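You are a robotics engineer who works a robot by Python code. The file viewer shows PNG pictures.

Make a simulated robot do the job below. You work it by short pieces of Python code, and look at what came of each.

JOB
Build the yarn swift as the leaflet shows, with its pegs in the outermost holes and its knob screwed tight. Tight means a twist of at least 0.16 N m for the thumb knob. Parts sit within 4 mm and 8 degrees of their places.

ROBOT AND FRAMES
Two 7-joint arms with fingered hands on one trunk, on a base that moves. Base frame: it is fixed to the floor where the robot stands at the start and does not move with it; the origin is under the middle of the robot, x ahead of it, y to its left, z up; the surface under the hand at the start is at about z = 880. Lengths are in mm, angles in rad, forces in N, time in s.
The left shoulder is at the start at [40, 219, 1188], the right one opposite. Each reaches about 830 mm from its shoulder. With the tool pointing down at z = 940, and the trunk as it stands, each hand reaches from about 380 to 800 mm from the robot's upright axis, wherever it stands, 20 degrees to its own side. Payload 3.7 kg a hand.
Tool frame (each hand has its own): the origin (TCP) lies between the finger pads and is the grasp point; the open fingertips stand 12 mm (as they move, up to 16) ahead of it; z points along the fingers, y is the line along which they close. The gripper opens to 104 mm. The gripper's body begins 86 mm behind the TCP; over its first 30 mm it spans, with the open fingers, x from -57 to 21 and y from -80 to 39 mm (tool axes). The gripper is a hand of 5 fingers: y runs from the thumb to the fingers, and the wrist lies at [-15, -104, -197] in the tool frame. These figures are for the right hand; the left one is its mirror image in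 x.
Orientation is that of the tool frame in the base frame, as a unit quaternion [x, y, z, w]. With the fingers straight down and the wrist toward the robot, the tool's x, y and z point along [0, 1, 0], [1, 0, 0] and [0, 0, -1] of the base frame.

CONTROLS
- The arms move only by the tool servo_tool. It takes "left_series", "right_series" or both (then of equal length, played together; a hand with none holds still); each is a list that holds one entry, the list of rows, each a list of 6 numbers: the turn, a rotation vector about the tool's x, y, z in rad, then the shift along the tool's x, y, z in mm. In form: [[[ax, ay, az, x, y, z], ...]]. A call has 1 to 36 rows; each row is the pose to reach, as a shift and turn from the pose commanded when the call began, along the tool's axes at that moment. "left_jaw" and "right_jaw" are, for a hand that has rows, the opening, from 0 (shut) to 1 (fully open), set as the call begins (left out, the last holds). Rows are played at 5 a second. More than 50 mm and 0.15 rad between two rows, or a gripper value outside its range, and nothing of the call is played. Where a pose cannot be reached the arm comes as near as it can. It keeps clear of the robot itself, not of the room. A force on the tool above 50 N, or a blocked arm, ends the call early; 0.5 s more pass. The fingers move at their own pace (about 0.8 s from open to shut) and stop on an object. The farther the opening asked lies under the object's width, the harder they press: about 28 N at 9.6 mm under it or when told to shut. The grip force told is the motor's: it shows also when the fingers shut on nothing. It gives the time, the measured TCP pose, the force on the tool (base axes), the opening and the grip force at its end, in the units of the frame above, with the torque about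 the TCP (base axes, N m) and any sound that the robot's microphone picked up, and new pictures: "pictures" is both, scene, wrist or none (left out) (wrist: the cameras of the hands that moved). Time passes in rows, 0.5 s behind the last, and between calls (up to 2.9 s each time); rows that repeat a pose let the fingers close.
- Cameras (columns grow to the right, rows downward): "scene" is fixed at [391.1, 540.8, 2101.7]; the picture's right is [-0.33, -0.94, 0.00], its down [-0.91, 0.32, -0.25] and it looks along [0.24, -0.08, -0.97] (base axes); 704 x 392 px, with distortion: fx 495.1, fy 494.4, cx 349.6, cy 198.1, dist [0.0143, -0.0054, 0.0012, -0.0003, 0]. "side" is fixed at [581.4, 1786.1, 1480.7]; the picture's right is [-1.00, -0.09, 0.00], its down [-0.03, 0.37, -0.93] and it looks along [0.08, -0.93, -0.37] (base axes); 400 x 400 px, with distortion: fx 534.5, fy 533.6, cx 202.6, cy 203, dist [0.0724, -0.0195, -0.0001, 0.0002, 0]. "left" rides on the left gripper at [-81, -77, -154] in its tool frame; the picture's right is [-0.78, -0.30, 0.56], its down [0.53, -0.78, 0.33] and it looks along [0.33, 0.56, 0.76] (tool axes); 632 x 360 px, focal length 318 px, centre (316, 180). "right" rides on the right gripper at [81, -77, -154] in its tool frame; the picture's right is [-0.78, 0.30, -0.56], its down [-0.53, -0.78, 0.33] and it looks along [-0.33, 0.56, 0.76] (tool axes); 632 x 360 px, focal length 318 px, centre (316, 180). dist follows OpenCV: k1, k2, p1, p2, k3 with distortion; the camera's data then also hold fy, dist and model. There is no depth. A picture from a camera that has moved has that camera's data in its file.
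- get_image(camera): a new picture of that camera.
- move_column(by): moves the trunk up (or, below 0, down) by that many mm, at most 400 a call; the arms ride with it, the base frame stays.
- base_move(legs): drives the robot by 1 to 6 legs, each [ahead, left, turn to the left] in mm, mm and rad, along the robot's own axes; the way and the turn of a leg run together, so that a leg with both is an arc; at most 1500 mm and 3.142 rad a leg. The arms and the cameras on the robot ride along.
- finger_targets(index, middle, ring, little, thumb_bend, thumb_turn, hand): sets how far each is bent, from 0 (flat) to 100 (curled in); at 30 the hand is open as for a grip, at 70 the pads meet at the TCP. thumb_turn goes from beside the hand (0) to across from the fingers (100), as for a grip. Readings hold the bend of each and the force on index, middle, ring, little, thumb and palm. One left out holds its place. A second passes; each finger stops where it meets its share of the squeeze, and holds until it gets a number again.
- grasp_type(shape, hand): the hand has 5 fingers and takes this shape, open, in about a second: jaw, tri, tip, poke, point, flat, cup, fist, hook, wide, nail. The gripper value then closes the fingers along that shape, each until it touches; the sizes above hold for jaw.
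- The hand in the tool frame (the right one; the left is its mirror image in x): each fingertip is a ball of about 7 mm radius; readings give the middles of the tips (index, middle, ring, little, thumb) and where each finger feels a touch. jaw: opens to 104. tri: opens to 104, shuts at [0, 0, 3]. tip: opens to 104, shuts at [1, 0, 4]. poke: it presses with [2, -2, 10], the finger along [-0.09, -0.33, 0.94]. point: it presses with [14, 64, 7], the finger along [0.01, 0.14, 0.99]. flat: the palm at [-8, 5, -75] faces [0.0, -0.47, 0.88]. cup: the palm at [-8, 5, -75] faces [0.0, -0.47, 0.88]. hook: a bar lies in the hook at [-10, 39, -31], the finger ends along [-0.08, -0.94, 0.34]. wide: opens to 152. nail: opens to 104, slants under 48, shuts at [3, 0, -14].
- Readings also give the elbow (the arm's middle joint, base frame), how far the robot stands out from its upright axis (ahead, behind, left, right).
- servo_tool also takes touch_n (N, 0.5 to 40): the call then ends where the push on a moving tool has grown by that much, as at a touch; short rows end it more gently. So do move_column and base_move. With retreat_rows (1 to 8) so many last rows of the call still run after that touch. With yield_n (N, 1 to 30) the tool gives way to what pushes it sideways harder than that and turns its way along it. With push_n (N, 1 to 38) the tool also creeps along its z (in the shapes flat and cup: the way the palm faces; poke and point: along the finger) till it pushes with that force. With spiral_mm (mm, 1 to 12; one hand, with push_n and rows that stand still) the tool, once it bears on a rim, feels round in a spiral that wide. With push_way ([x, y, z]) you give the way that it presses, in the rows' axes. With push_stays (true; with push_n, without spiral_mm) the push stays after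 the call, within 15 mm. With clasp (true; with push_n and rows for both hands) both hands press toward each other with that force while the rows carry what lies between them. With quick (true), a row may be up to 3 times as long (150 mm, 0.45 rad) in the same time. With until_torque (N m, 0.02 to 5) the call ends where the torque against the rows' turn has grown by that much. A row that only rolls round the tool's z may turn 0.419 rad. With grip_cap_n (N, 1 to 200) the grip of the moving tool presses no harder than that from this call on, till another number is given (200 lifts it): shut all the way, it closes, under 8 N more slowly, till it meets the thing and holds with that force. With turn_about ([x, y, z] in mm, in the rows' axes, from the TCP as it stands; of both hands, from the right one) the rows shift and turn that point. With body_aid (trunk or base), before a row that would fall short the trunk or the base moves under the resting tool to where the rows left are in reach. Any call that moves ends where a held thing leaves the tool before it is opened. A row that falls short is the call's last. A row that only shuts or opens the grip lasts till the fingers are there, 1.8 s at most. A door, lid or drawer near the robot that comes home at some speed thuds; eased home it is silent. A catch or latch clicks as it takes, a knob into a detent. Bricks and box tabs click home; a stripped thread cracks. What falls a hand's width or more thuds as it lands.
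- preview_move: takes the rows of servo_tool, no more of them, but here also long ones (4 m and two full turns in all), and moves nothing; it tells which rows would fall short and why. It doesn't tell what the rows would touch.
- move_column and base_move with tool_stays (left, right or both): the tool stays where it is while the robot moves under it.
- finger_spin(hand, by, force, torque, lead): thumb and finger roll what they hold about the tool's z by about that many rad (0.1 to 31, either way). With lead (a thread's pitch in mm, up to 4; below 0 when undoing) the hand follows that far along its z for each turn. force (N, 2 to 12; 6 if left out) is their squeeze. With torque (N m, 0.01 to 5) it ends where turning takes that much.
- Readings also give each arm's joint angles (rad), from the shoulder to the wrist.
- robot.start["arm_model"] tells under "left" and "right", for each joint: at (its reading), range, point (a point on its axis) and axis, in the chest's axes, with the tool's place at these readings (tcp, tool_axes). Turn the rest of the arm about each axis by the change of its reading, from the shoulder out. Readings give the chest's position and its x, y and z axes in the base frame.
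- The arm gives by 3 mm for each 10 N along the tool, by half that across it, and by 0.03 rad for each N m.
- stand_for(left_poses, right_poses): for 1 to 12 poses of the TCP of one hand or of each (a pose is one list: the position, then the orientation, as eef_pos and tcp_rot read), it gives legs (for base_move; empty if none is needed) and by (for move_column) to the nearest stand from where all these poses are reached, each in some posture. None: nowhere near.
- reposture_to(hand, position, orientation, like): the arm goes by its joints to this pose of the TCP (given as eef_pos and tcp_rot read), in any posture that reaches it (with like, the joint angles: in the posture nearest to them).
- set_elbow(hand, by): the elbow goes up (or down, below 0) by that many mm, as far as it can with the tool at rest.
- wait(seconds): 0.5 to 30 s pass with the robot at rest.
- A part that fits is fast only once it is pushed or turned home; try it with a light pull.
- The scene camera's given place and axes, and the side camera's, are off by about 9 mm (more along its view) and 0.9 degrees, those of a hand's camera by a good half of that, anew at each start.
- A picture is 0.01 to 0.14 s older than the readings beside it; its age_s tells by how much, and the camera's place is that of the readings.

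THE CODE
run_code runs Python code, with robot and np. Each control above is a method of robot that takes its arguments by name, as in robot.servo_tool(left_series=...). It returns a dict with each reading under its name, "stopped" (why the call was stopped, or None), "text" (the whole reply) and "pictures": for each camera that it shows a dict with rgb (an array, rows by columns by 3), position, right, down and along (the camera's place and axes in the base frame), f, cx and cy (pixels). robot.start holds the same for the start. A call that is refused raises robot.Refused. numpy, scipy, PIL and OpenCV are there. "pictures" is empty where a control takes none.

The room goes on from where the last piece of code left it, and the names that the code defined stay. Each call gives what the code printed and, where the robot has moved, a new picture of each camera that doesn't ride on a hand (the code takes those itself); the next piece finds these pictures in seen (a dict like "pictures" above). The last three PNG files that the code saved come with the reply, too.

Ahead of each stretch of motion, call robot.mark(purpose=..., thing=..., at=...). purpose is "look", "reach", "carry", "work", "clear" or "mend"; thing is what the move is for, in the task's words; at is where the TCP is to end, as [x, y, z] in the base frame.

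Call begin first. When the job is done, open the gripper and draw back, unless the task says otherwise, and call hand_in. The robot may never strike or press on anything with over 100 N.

Request:
begin()

```text
The code runs in /workdir/runs/start0.
clock: 0.0
left_eef_pos: [399.2, 356.0, 1136.9]
left_tcp_rot: [0.708, 0.707, -0.001, -0.001]
left_contact_force: [0.1, 0.1, -0.7]
left_moment: [-0.03, -0.01, 0.01]
left_width: 103.6
left_finger_force: 0.0
left_shape: jaw
left_bend: [30.0, 30.0, 30.0, 30.0, 30.0, 97.0]
left_finger forces: [0.0, 0.0, 0.0, 0.0, 0.0, 0.0]
left_fingertips: [[-5.6, 58.0, 3.5], [11.4, 58.8, 4.5], [28.2, 60.4, 0.0], [42.4, 56.3, -19.0], [-0.4, -58.9, 2.2]]
left_joint angles: [0.915, 1.281, -0.227, 2.143, 1.361, -1.765, 0.623]
left_elbow: [126.5, 521.3, 1147.6]
right_eef_pos: [510.9, -97.6, 1139.0]
right_tcp_rot: [0.707, 0.707, -0.001, 0.0]
right_contact_force: [-0.4, -0.4, 0.0]
right_moment: [0.0, 0.0, 0.01]
right_width: 103.6
right_finger_force: 0.2
right_shape: jaw
right_bend: [30.0, 30.0, 30.0, 30.0, 30.0, 97.0]
right_finger forces: [0.0, 0.1, 0.0, 0.0, 0.0, 0.0]
right_fingertips: [[5.8, 57.4, 3.0], [-10.7, 58.8, 4.4], [-27.8, 59.1, 0.1], [-43.4, 57.0, -19.2], [0.9, -59.1, 1.7]]
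right_joint angles: [1.63, 0.539, -1.15, 1.817, 1.105, -1.765, 1.124]
right_elbow: [318.8, -369.4, 1212.6]
trunk travel left (down, up): [-425.0, 46.0]
robot x, y, heading: [1.2, 1.7, 0.002]
stands out: [587.0, 326.0, 599.0, 437.0]
chest position: [2.4, 1.9, 1187.7]
chest axes: [[1.0, 0.0, -0.002], [0.0, 1.0, -0.0012], [0.002, 0.0012, 1.0]]
at 0 s; pictures: scene, side
```

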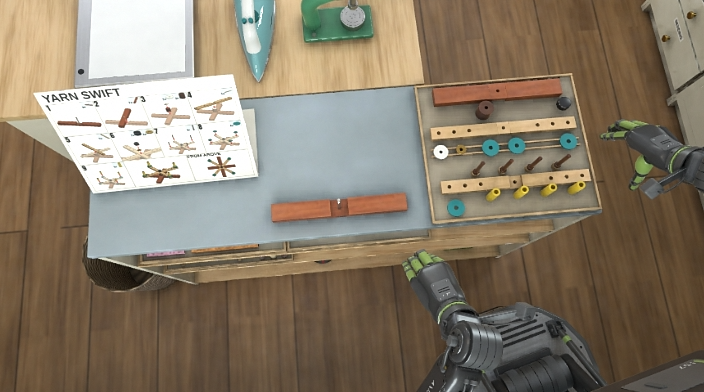

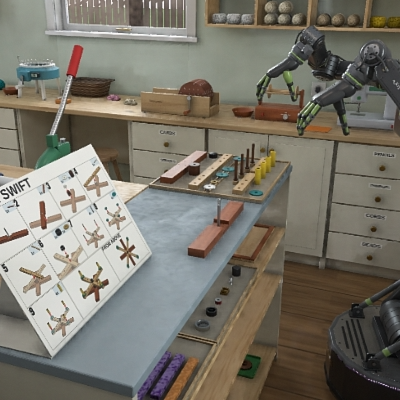

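```python
from PIL import Image
import cv2, os
s=robot.start
print([k for k in s.keys()])
for k,p in s['pictures'].items():
    print(k,{a:b for a,b in p.items() if a!='rgb'}, p['rgb'].shape)
print(s['arm_model'])
def save(name,rgb,scale=1,box=None):
    im=Image.fromarray(rgb)
    if box: im=im.crop(box)
    im=im.resize((int(im.width*scale),int(im.height*scale)),Image.LANCZOS)
    im.save(name)
sc=s['pictures']['scene']['rgb']
save('a.png',sc,6,(25,65,270,205))
save('b.png',sc,6,(405,60,615,235))
save('c.png',s['pictures']['side']['rgb'],4,(0,120,310,380))
```

```text
['stopped', 'text', 'clock', 'left_eef_pos', 'left_tcp_rot', 'left_contact_force', 'left_moment', 'left_width', 'left_finger_force', 'left_shape', 'left_bend', 'left_finger forces', 'left_fingertips', 'left_joint angles', 'left_elbow', 'right_eef_pos', 'right_tcp_rot', 'right_contact_force', 'right_moment', 'right_width', 'right_finger_force', 'right_shape', 'right_bend', 'right_finger forces', 'right_fingertips', 'right_joint angles', 'right_elbow', 'trunk travel left (down, up)', 'robot x, y, heading', 'stands out', 'chest position', 'chest axes', 'pictures', 'arm_model']
scene {'position': array([ 391.1,  540.8, 2101.7]), 'right': array([-0.3282, -0.9446,  0.    ]), 'down': array([-0.914 ,  0.3175, -0.2524]), 'along': array([ 0.2385, -0.0828, -0.9676]), 'f': 495.1, 'cx': 349.6, 'cy': 198.1, 'fy': 494.4, 'dist': array([ 0.0143, -0.0054,  0.0012, -0.0003,  0.    ]), 'model': 'radial', 'age_s': 0.047} (392, 704, 3)
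right {'position': array([ 436.5,  -13.8, 1292.3]), 'right': array([ 0.2973, -0.7758,  0.5564]), 'down': array([-0.7778, -0.5348, -0.33  ]), 'along': array([ 0.5536, -0.3347, -0.7625]), 'f': 318.3, 'cx': 316.0, 'cy': 180.0, 'age_s': 0.03} (360, 632, 3)
left {'position': array([ 321.9,  274.7, 1289.7]), 'right': array([-0.2966, -0.7767, -0.5557]), 'down': array([-0.7775,  0.5343, -0.3319]), 'along': array([ 0.5546,  0.3336, -0.7623]), 'f': 318.3, 'cx': 316.0, 'cy': 180.0, 'age_s': 0.029} (360, 632, 3)
side {'position': array([ 581.4, 1786.1, 1480.7]), 'right': array([-0.9959, -0.0909,  0.    ]), 'down': array([-0.0335,  0.3675, -0.9294]), 'along': array([ 0.0845, -0.9256, -0.3691]), 'f': 534.5, 'cx': 202.6, 'cy': 203.0, 'fy': 533.6, 'dist': array([ 0.0724, -0.0195, -0.0001,  0.0002,  0.    ]), 'model': 'radial', 'age_s': 0.03} (400, 400, 3)
{'left': {'at': [0.91455, 1.28072, -0.22637, 2.14274, 1.36066, -1.764, 0.62291], 'range': [[-1.15192, 2.96706], [-0.40143, 2.56563], [-2.56563, 2.56563], [0.03491, 2.51327], [-2.86234, 2.86234], [-2.00713, 2.00713], [-3.00197, 3.00197]], 'point': [[37.7, 149.2, 0.8], [37.7, 217.7, 0.9], [59.3, 308.9, -15.5], [124.9, 520.4, -41.1], [185.7, 482.1, 22.3], [289.1, 368.0, 148.5], [322.3, 368.0, 104.7]], 'axis': [[0.0, -1.0, -0.0012], [0.6085, -0.0009, 0.7935], [-0.227, -0.9584, 0.1729], [0.6044, -0.2779, -0.7466], [-0.5193, 0.5733, -0.6337], [-0.4647, -0.8118, -0.3536], [-0.6041, -0.0013, 0.7969]], 'slides': [False, False, False, False, False, False, False], 'tcp': [394.1, 353.3, -48.4], 'tool_axes': [[-0.0001, 1.0, 0.0015], [1.0, 0.0001, 0.0029], [0.0029, 0.0015, -1.0]]}, 'right': {'at': [1.63101, 0.54018, -1.15035, 1.81636, 1.10479, -1.76523, 1.12329], 'range': [[-1.15192, 2.96706], [-0.40143, 2.56563], [-2.56563, 2.56563], [0.03491, 2.51327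], [-2.86234, 2.86234], [-2.00713, 2.00713], [-3.00197, 3.00197]], 'point': [[37.7, -152.0, 0.5], [37.7, -220.6, 0.4], [119.1, -269.5, 5.4], [318.1, -368.0, 25.9], [357.6, -291.4, 67.6], [401.8, -115.4, 149.5], [435.0, -115.3, 105.7]], 'axis': [[0.0, -1.0, -0.0012], [0.0621, 0.0012, -0.9981], [0.856, -0.5143, 0.0527], [-0.2662, -0.3511, 0.8977], [0.2219, 0.884, 0.4115], [0.7184, -0.4336, 0.544], [0.604, 0.0009, -0.797]], 'slides': [False, False, False, False, False, False, False], 'tcp': [506.8, -100.1, -47.4], 'tool_axes': [[0.0002, 1.0, 0.0014], [1.0, -0.0002, 0.0027], [0.0027, 0.0014, -1.0]]}}
at 0 s; pictures: a.png, b.png, c.png
```

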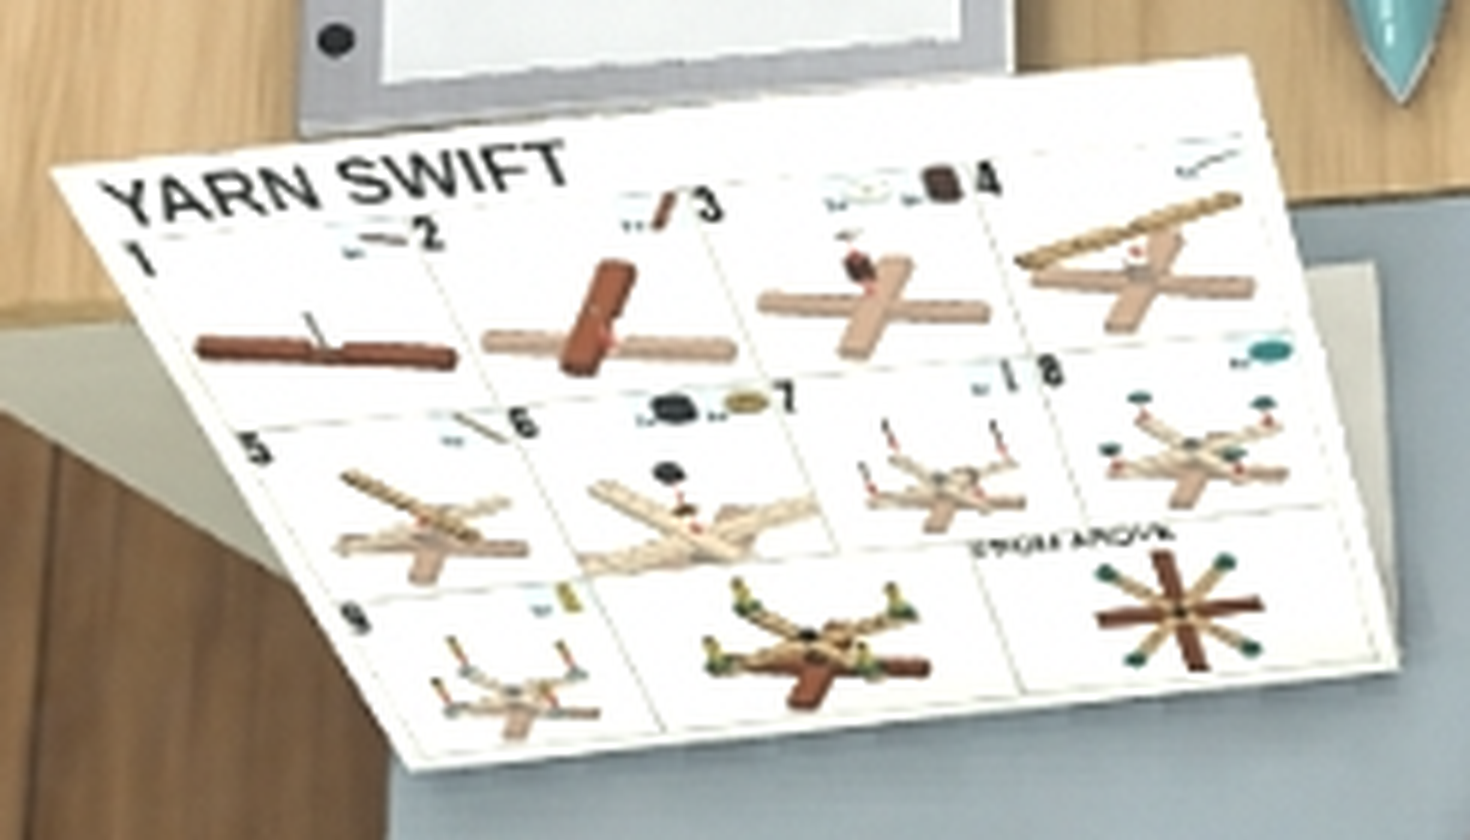

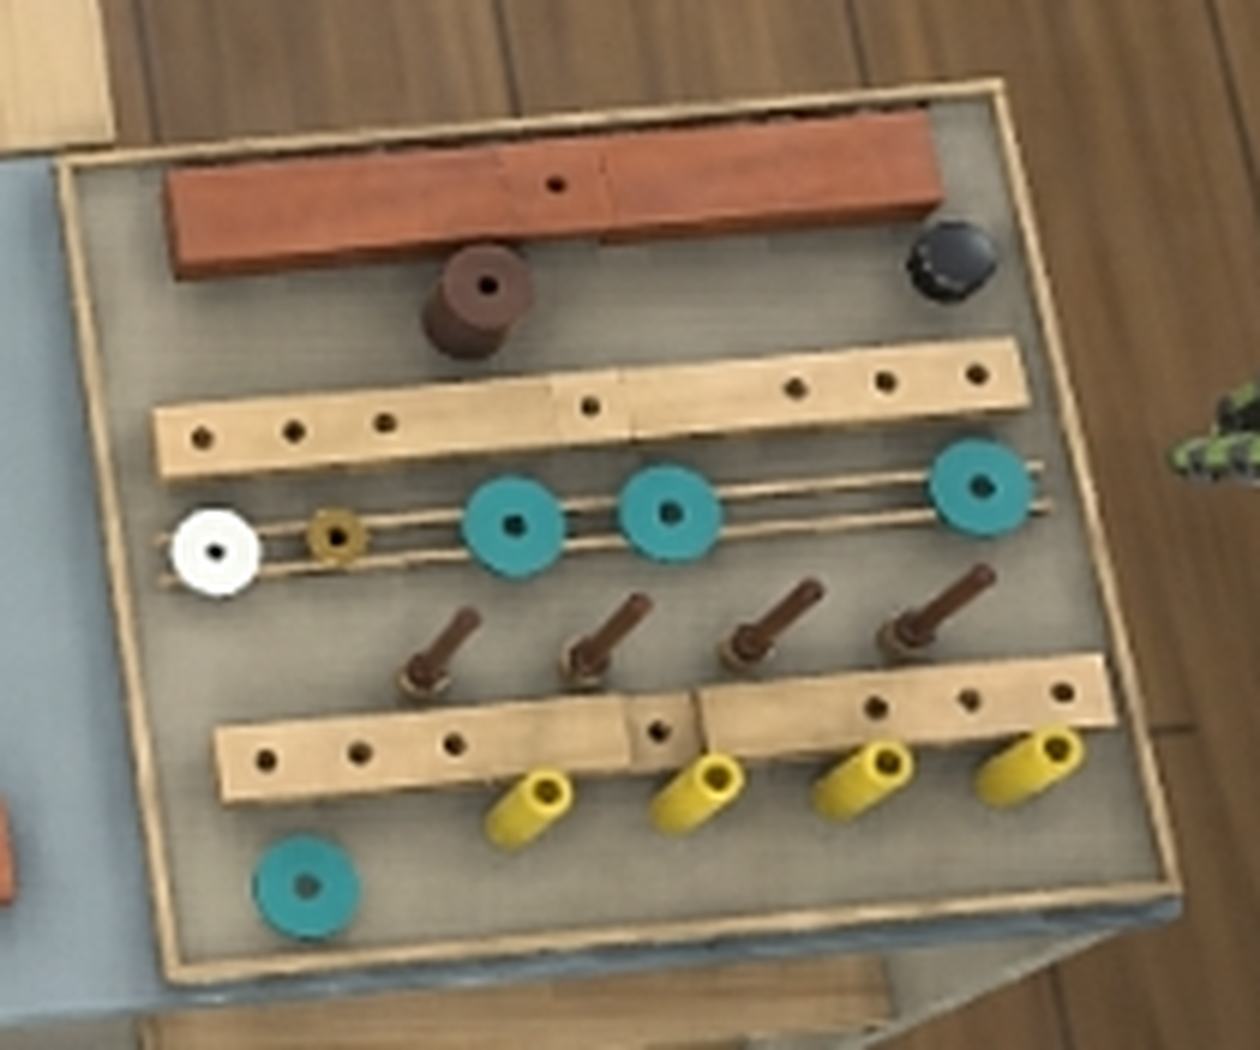

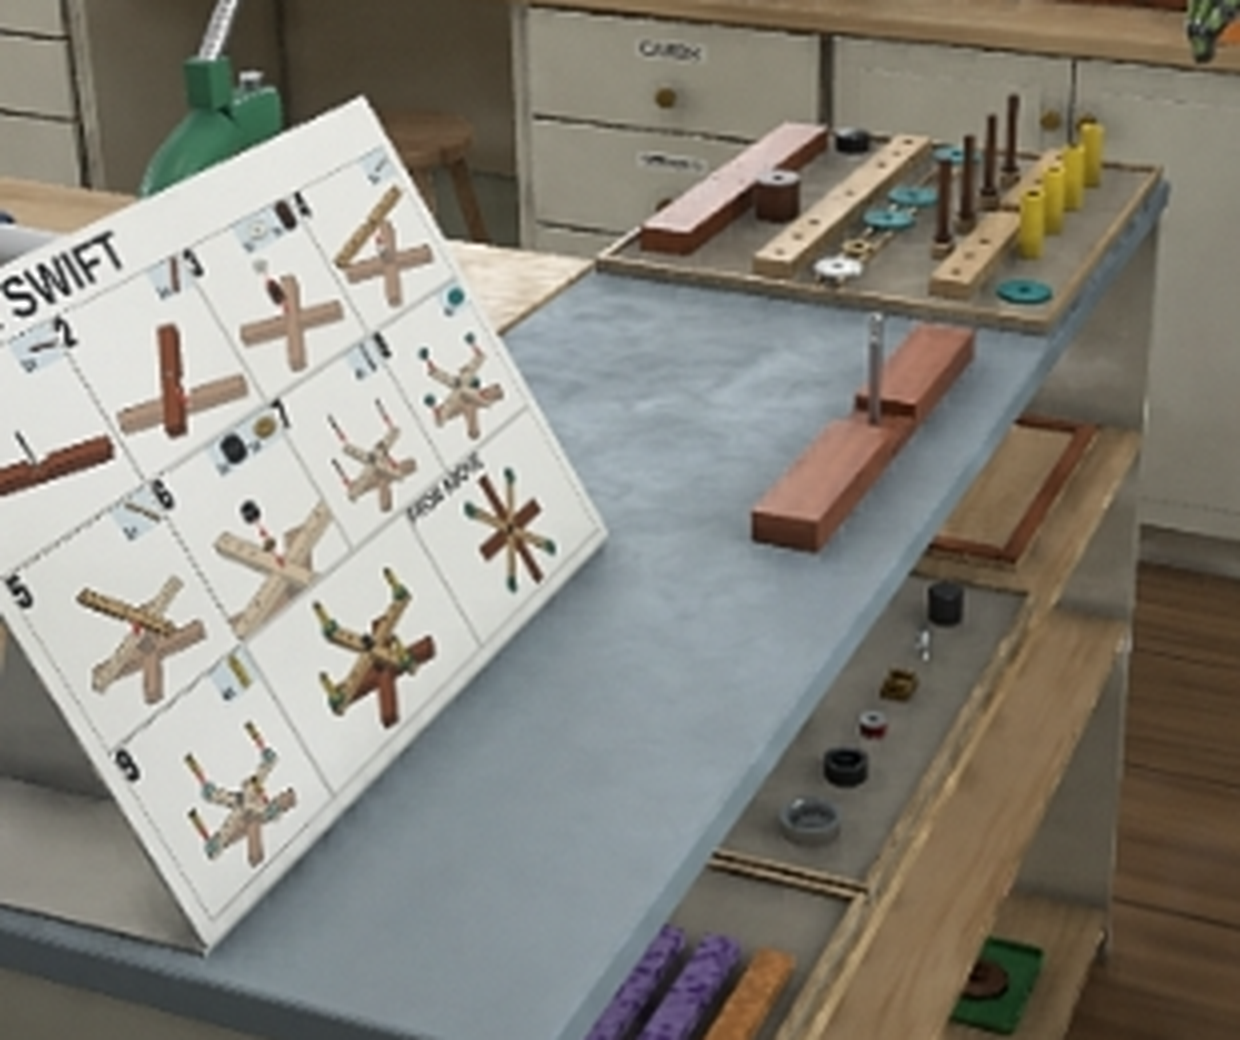

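```python
def pic(cam):
    r=robot.get_image(camera=cam)
    return r['pictures'][cam] if 'pictures' in r else r
L0=pic('left'); R0=pic('right')
print({a:b for a,b in L0.items() if a!='rgb'})
save('a.png',L0['rgb'],2.3)
save('b.png',R0['rgb'],2.3)
```

```text
{'position': array([ 321.9,  274.7, 1289.7]), 'right': array([-0.2966, -0.7767, -0.5557]), 'down': array([-0.7775,  0.5343, -0.3319]), 'along': array([ 0.5546,  0.3336, -0.7623]), 'f': 318.3, 'cx': 316.0, 'cy': 180.0, 'age_s': 0.029}
at 0 s; pictures: a.png, b.png
```

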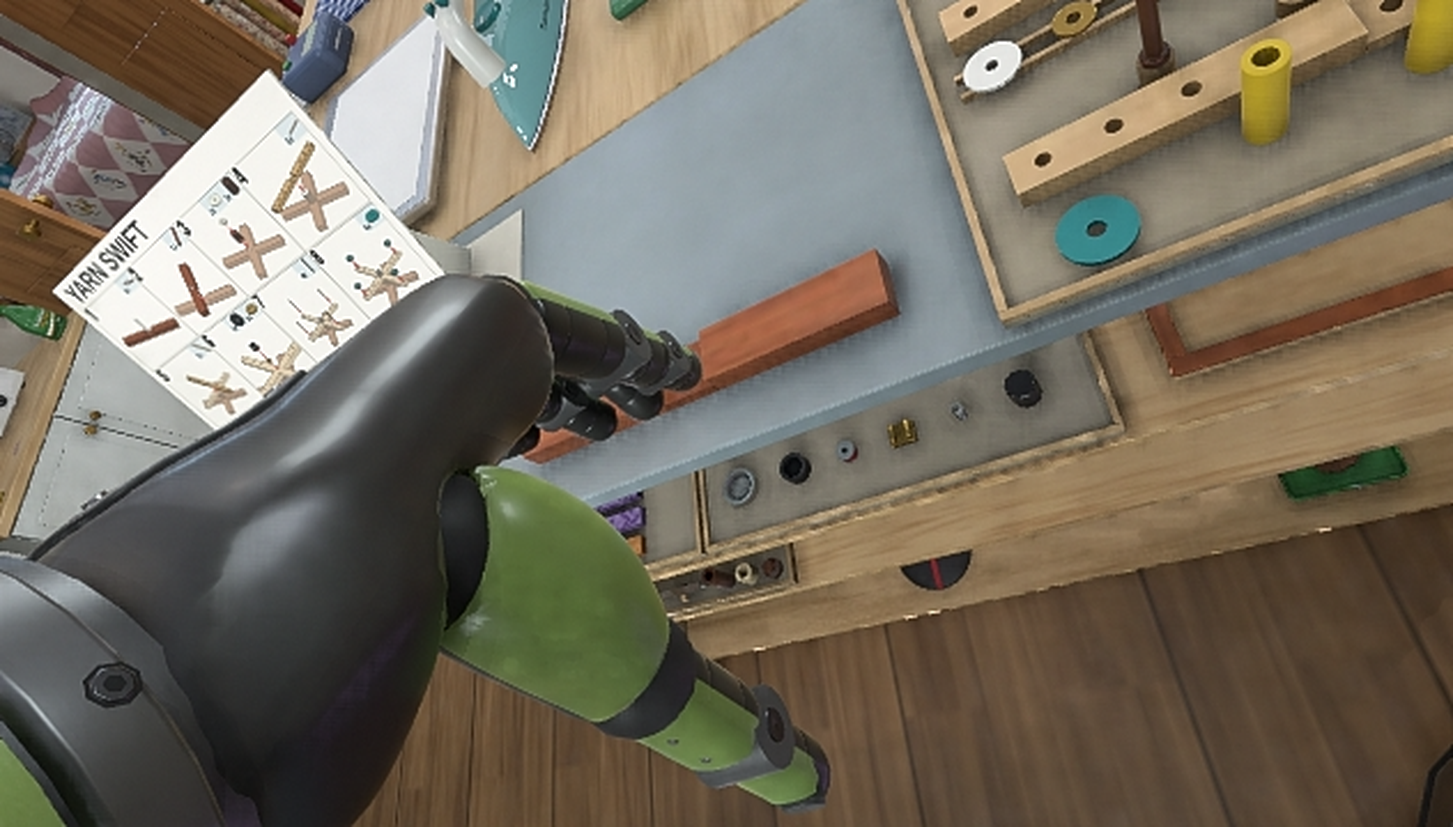

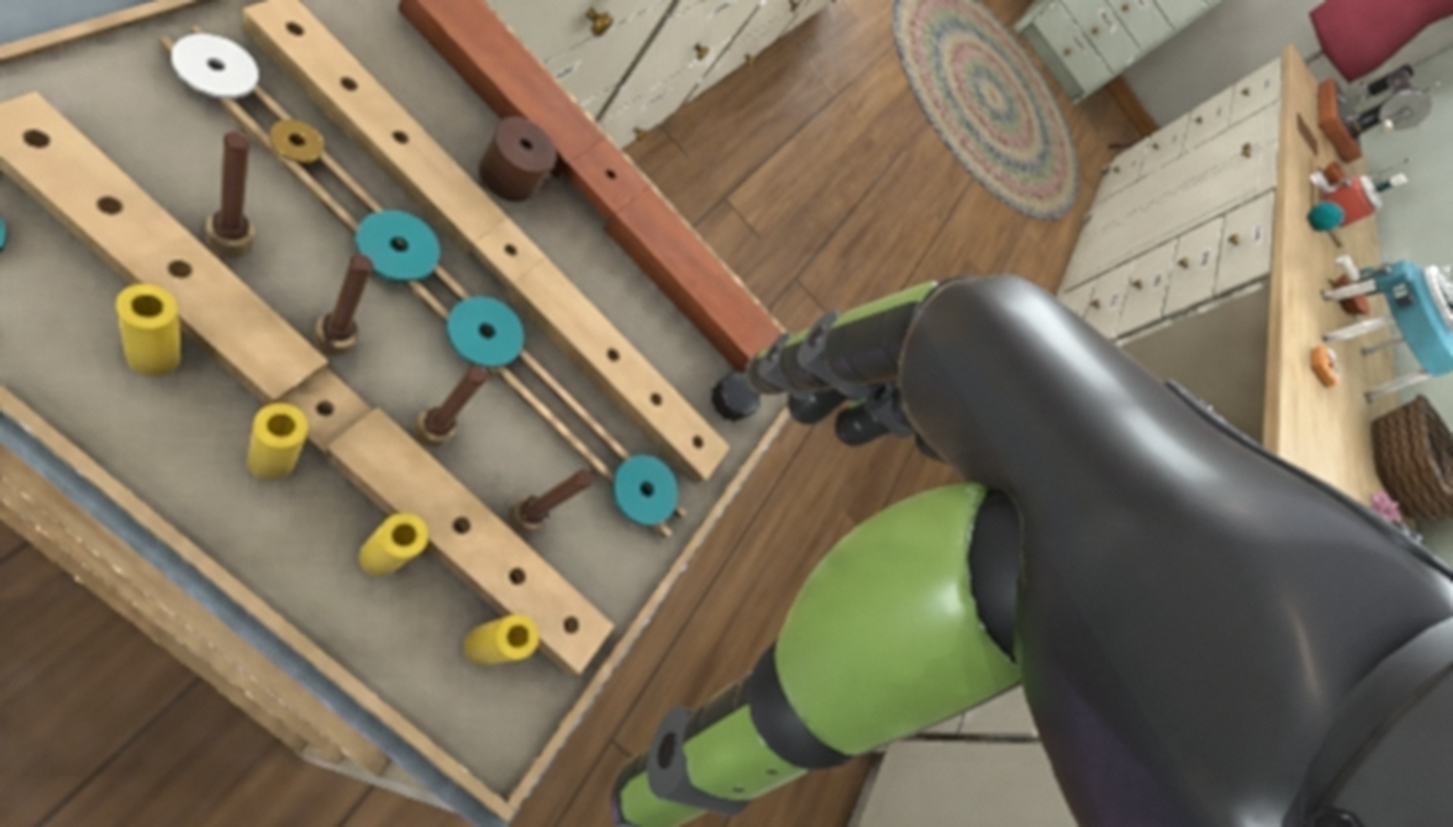

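```python
SC=s['pictures']['scene']; SD=s['pictures']['side']
def rect(rgb,pts,W=1500,H=1000):
    M=cv2.getPerspectiveTransform(np.float32(pts),np.float32([[0,0],[W,0],[W,H],[0,H]]))
    return cv2.warpPerspective(rgb,M,(W,H),flags=cv2.INTER_CUBIC)
pts=np.array([[50,168],[1248,57],[1398,670],[410,772]])/6+[25,65]-0.5
Image.fromarray(rect(SC['rgb'],pts)).save('a.png')
save('b.png',SD['rgb'],7,(0,135,160,365))
save('c.png',L0['rgb'],7,(15,25,205,195))
```

```text
at 0 s; pictures: a.png, b.png, c.png
```

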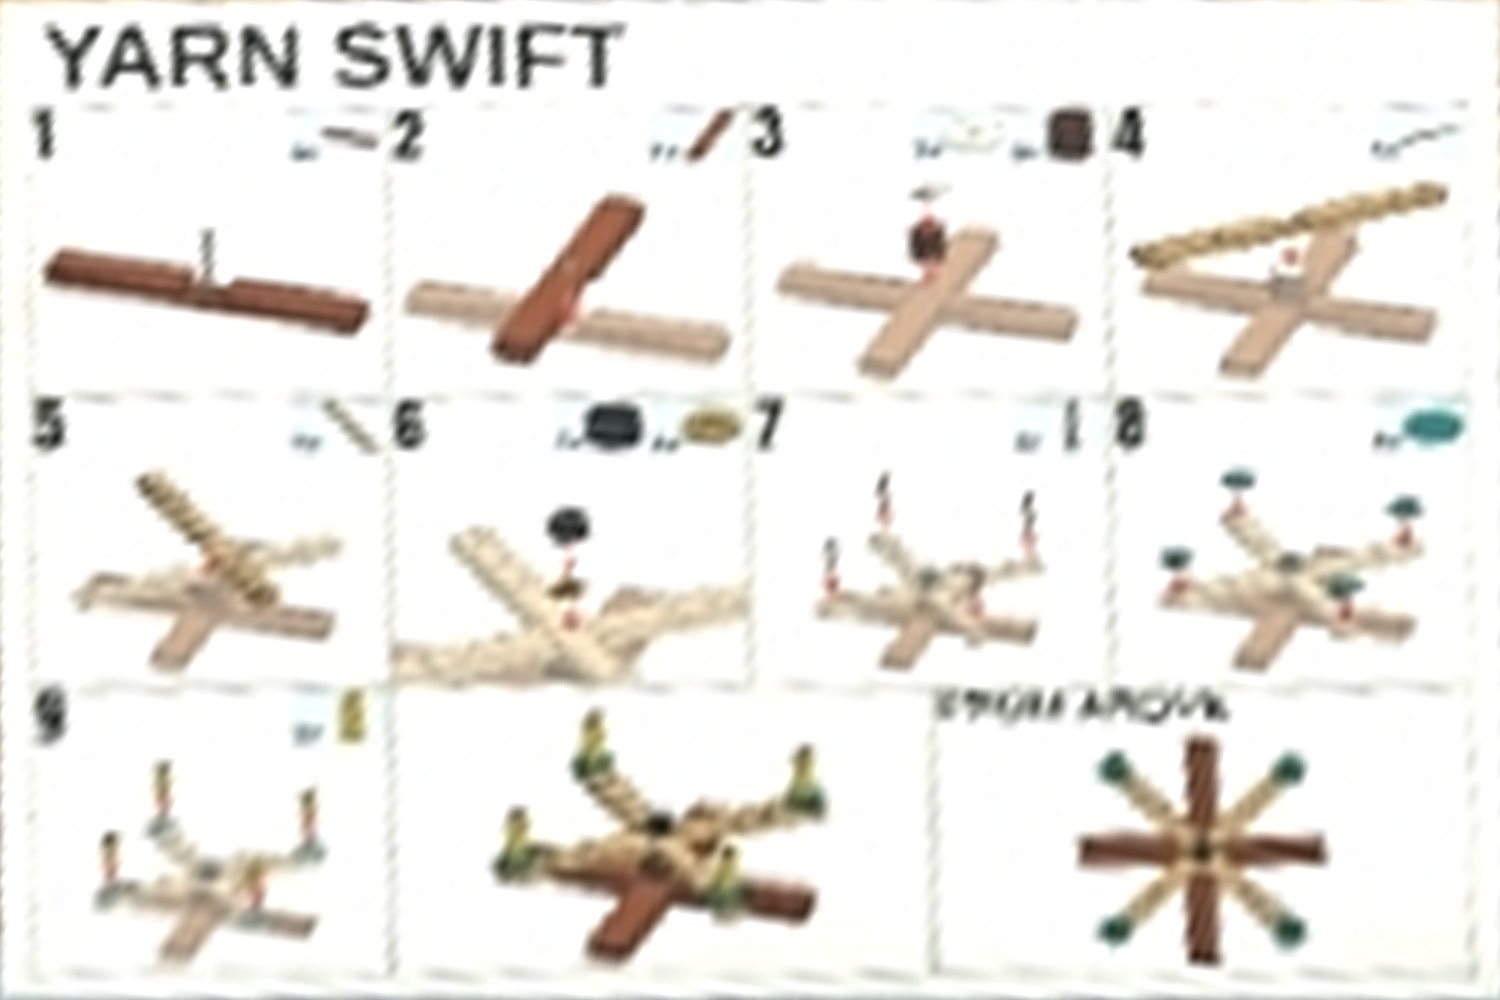

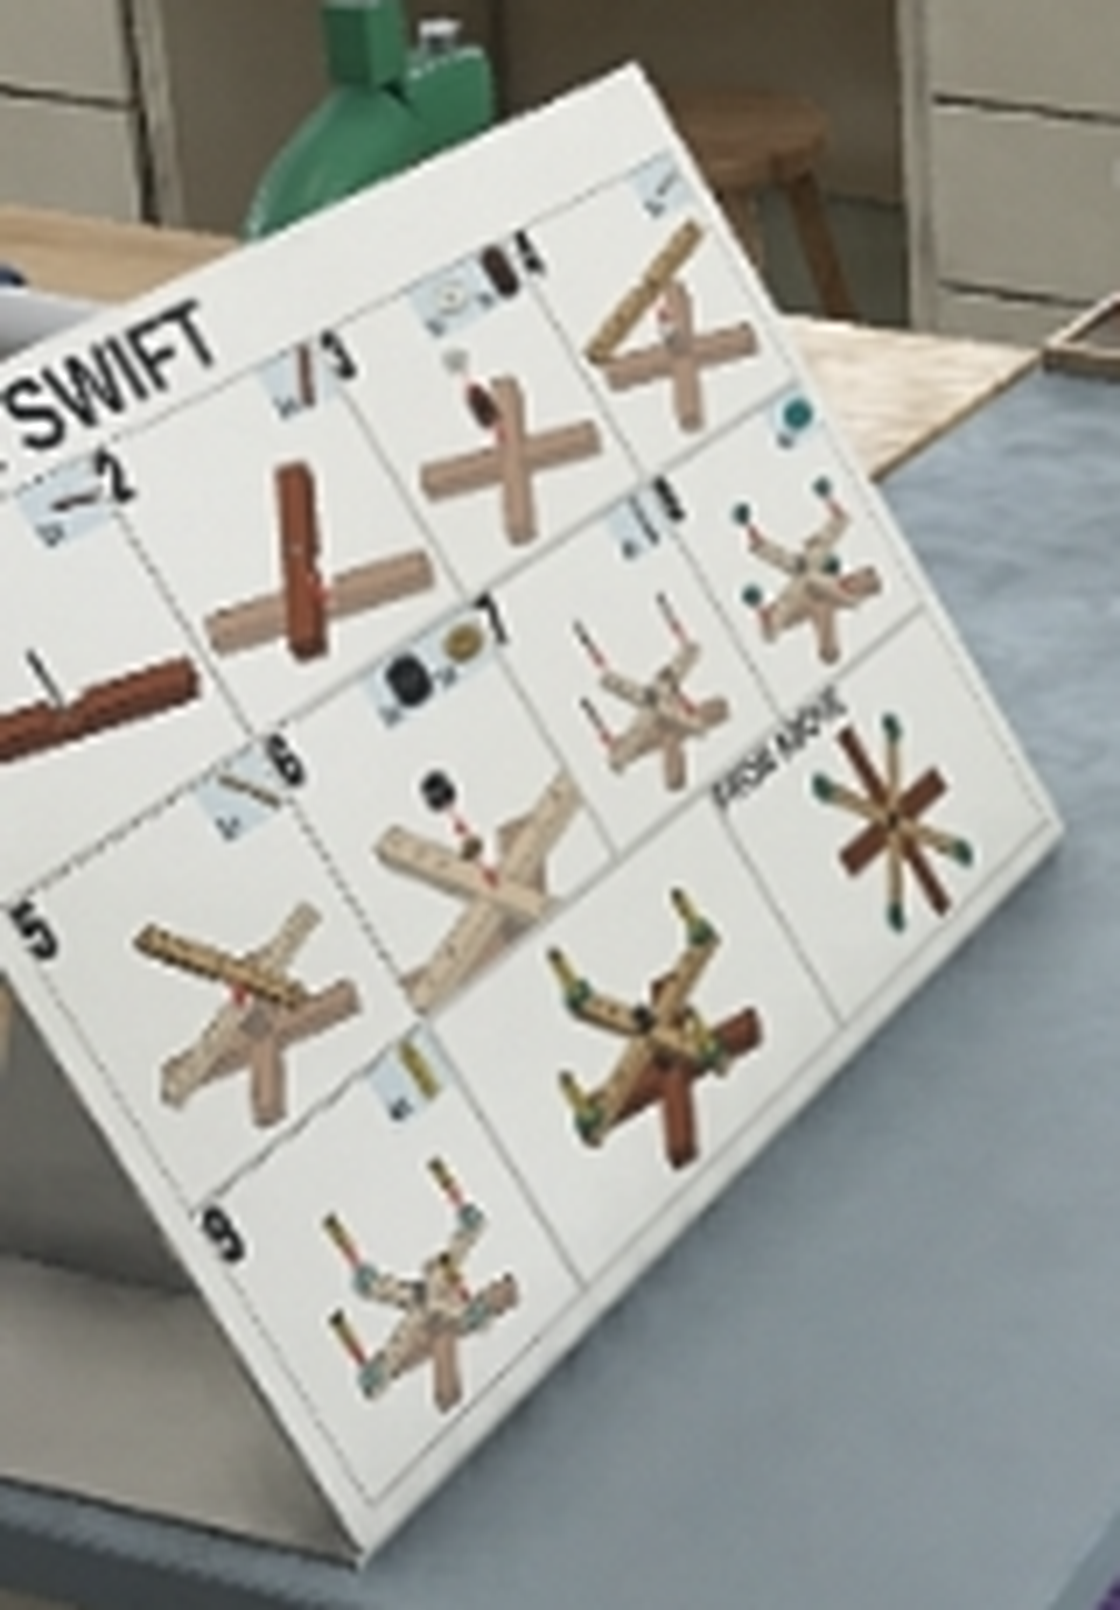

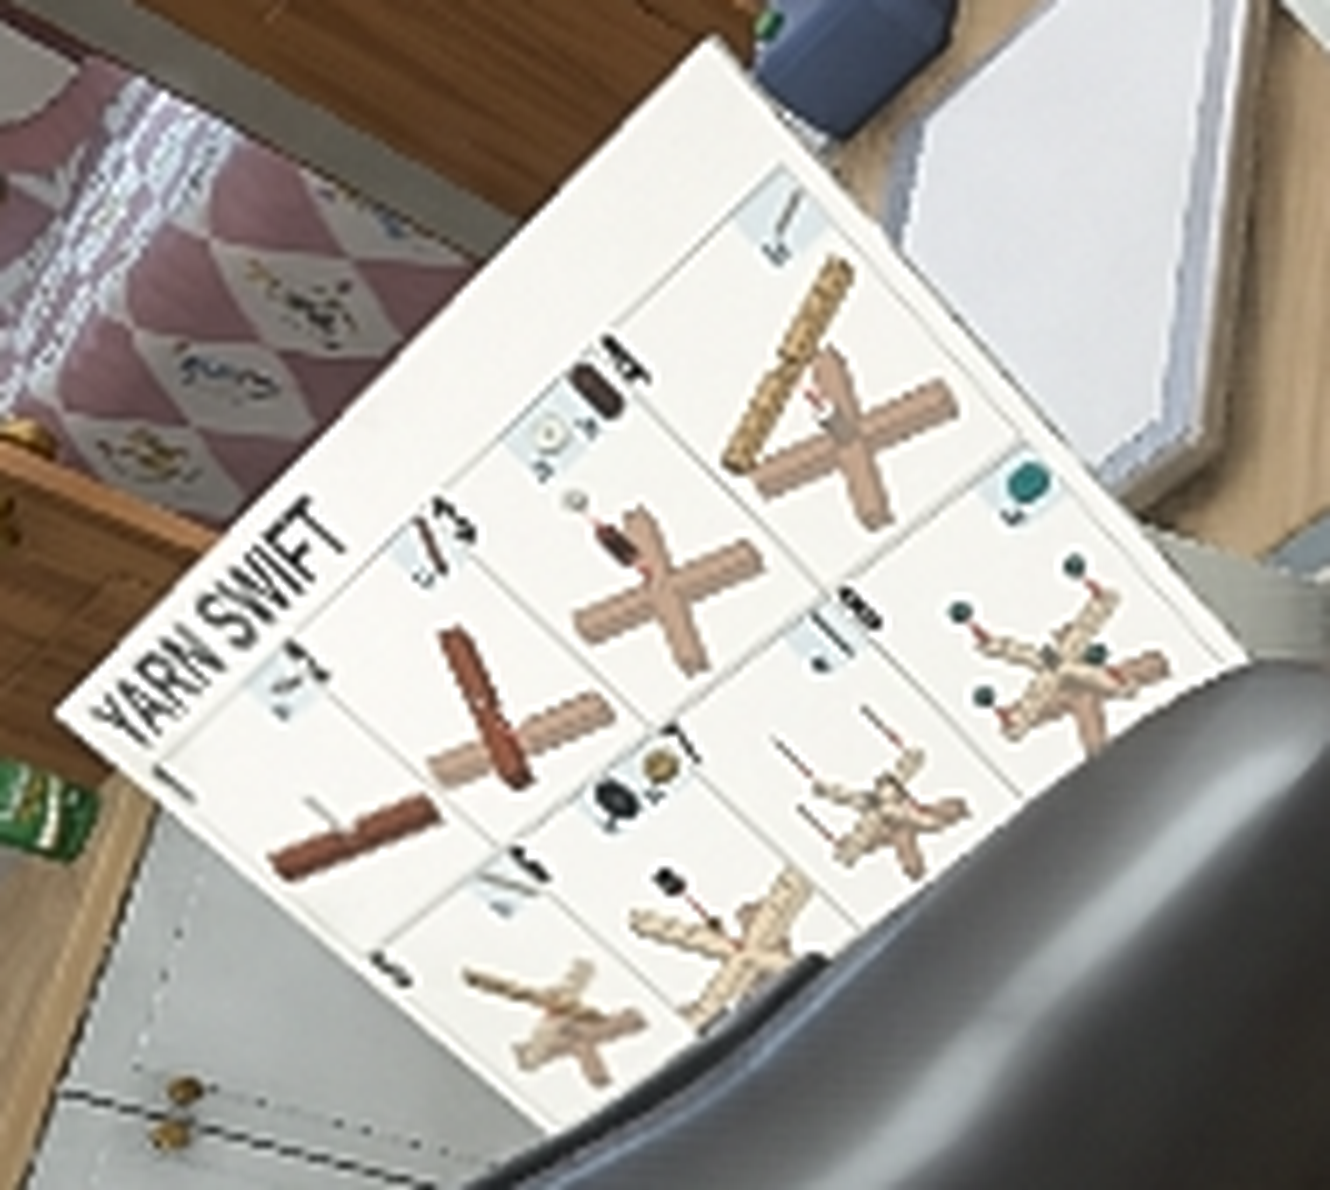

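```python
from scipy.spatial.transform import Rotation as Rot
from scipy.optimize import least_squares
np.set_printoptions(precision=2,suppress=True,linewidth=160)
def camR(c):
    M=np.array([c['right'],c['down'],c['along']],float).T
    U,_,Vt=np.linalg.svd(M); return U@Vt
def Kd(c):
    K=np.array([[c['f'],0,c['cx']],[0,c.get('fy',c['f']),c['cy']],[0,0,1.]])
    return K,np.array(c.get('dist',np.zeros(5)),float)
def proj(c,P):
    P=np.atleast_2d(np.array(P,float))
    X=(P-c['position'])@camR(c)
    K,d=Kd(c)
    x=X[:,0]/X[:,2]; y=X[:,1]/X[:,2]; r2=x*x+y*y
    k=1+d[0]*r2+d[1]*r2*r2+d[4]*r2**3
    xd=x*k+2*d[2]*x*y+d[3]*(r2+2*x*x); yd=y*k+d[2]*(r2+2*y*y)+2*d[3]*x*y
    return np.c_[K[0,0]*xd+K[0,2],K[1,1]*yd+K[1,2]]
def ray(c,uv):
    K,d=Kd(c)
    n=cv2.undistortPoints(np.array([[uv]],float),K,d)[0,0]
    v=camR(c)@np.array([n[0],n[1],1]); return v/np.linalg.norm(v)
def onz(c,uv,z):
    v=ray(c,uv); return c['position']+v*(z-c['position'][2])/v[2]
def tri(obs):
    A=np.zeros((3,3));b=np.zeros(3)
    for c,uv in obs:
        v=ray(c,uv); M=np.eye(3)-np.outer(v,v); A+=M; b+=M@c['position']
    P=np.linalg.solve(A,b)
    return P,[np.round(proj(c,P)[0]-uv,1) for c,uv in obs]
def grid(name,rgb,box,scale,step=10,marks=None):
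    x0,y0,x1,y1=box
    im=Image.fromarray(rgb).crop(box).resize(((x1-x0)*scale,(y1-y0)*scale),Image.BICUBIC)
    a=np.array(im).copy()
    for x in range((x0//step+1)*step,x1,step):
        X=int((x-x0+0.5)*scale); cv2.line(a,(X,0),(X,8),(255,0,0),1); cv2.putText(a,str(x),(X-12,20),0,0.4,(255,0,0),1)
    for y in range((y0//step+1)*step,y1,step):
        Y=int((y-y0+0.5)*scale); cv2.line(a,(0,Y),(8,Y),(255,0,0),1); cv2.putText(a,str(y),(10,Y+4),0,0.4,(255,0,0),1)
    if marks is not None:
        for m in np.atleast_2d(marks):
            cv2.drawMarker(a,(int(round((m[0]-x0+0.5)*scale)),int(round((m[1]-y0+0.5)*scale))),(255,0,255),0,7,1)
    Image.fromarray(a).save(name)
for n,uv in dict(barL=(272,206),barR=(406,194),bolt=(339,207),edge1=(88,258),edge2=(602,211),far1=(242,97),far2=(415,87)).items():
    print(n,onz(SC,uv,880))
grid('a.png',SC['rgb'],(260,175,440,250),8)
grid('b.png',SD['rgb'],(135,135,300,270),8)
grid('c.png',R0['rgb'],(0,0,350,300),4,20)
```

```text
barL [737.26 629.09 880.  ]
barR [655.15 296.51 880.  ]
bolt [678.93 469.32 880.  ]
edge1 [ 759.75 1094.46  880.  ]
edge2 [ 451.51 -155.02  880.  ]
far1 [1053.37  617.3   880.  ]
far2 [928.3  166.68 880.  ]
at 0 s; pictures: a.png, b.png, c.png
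```

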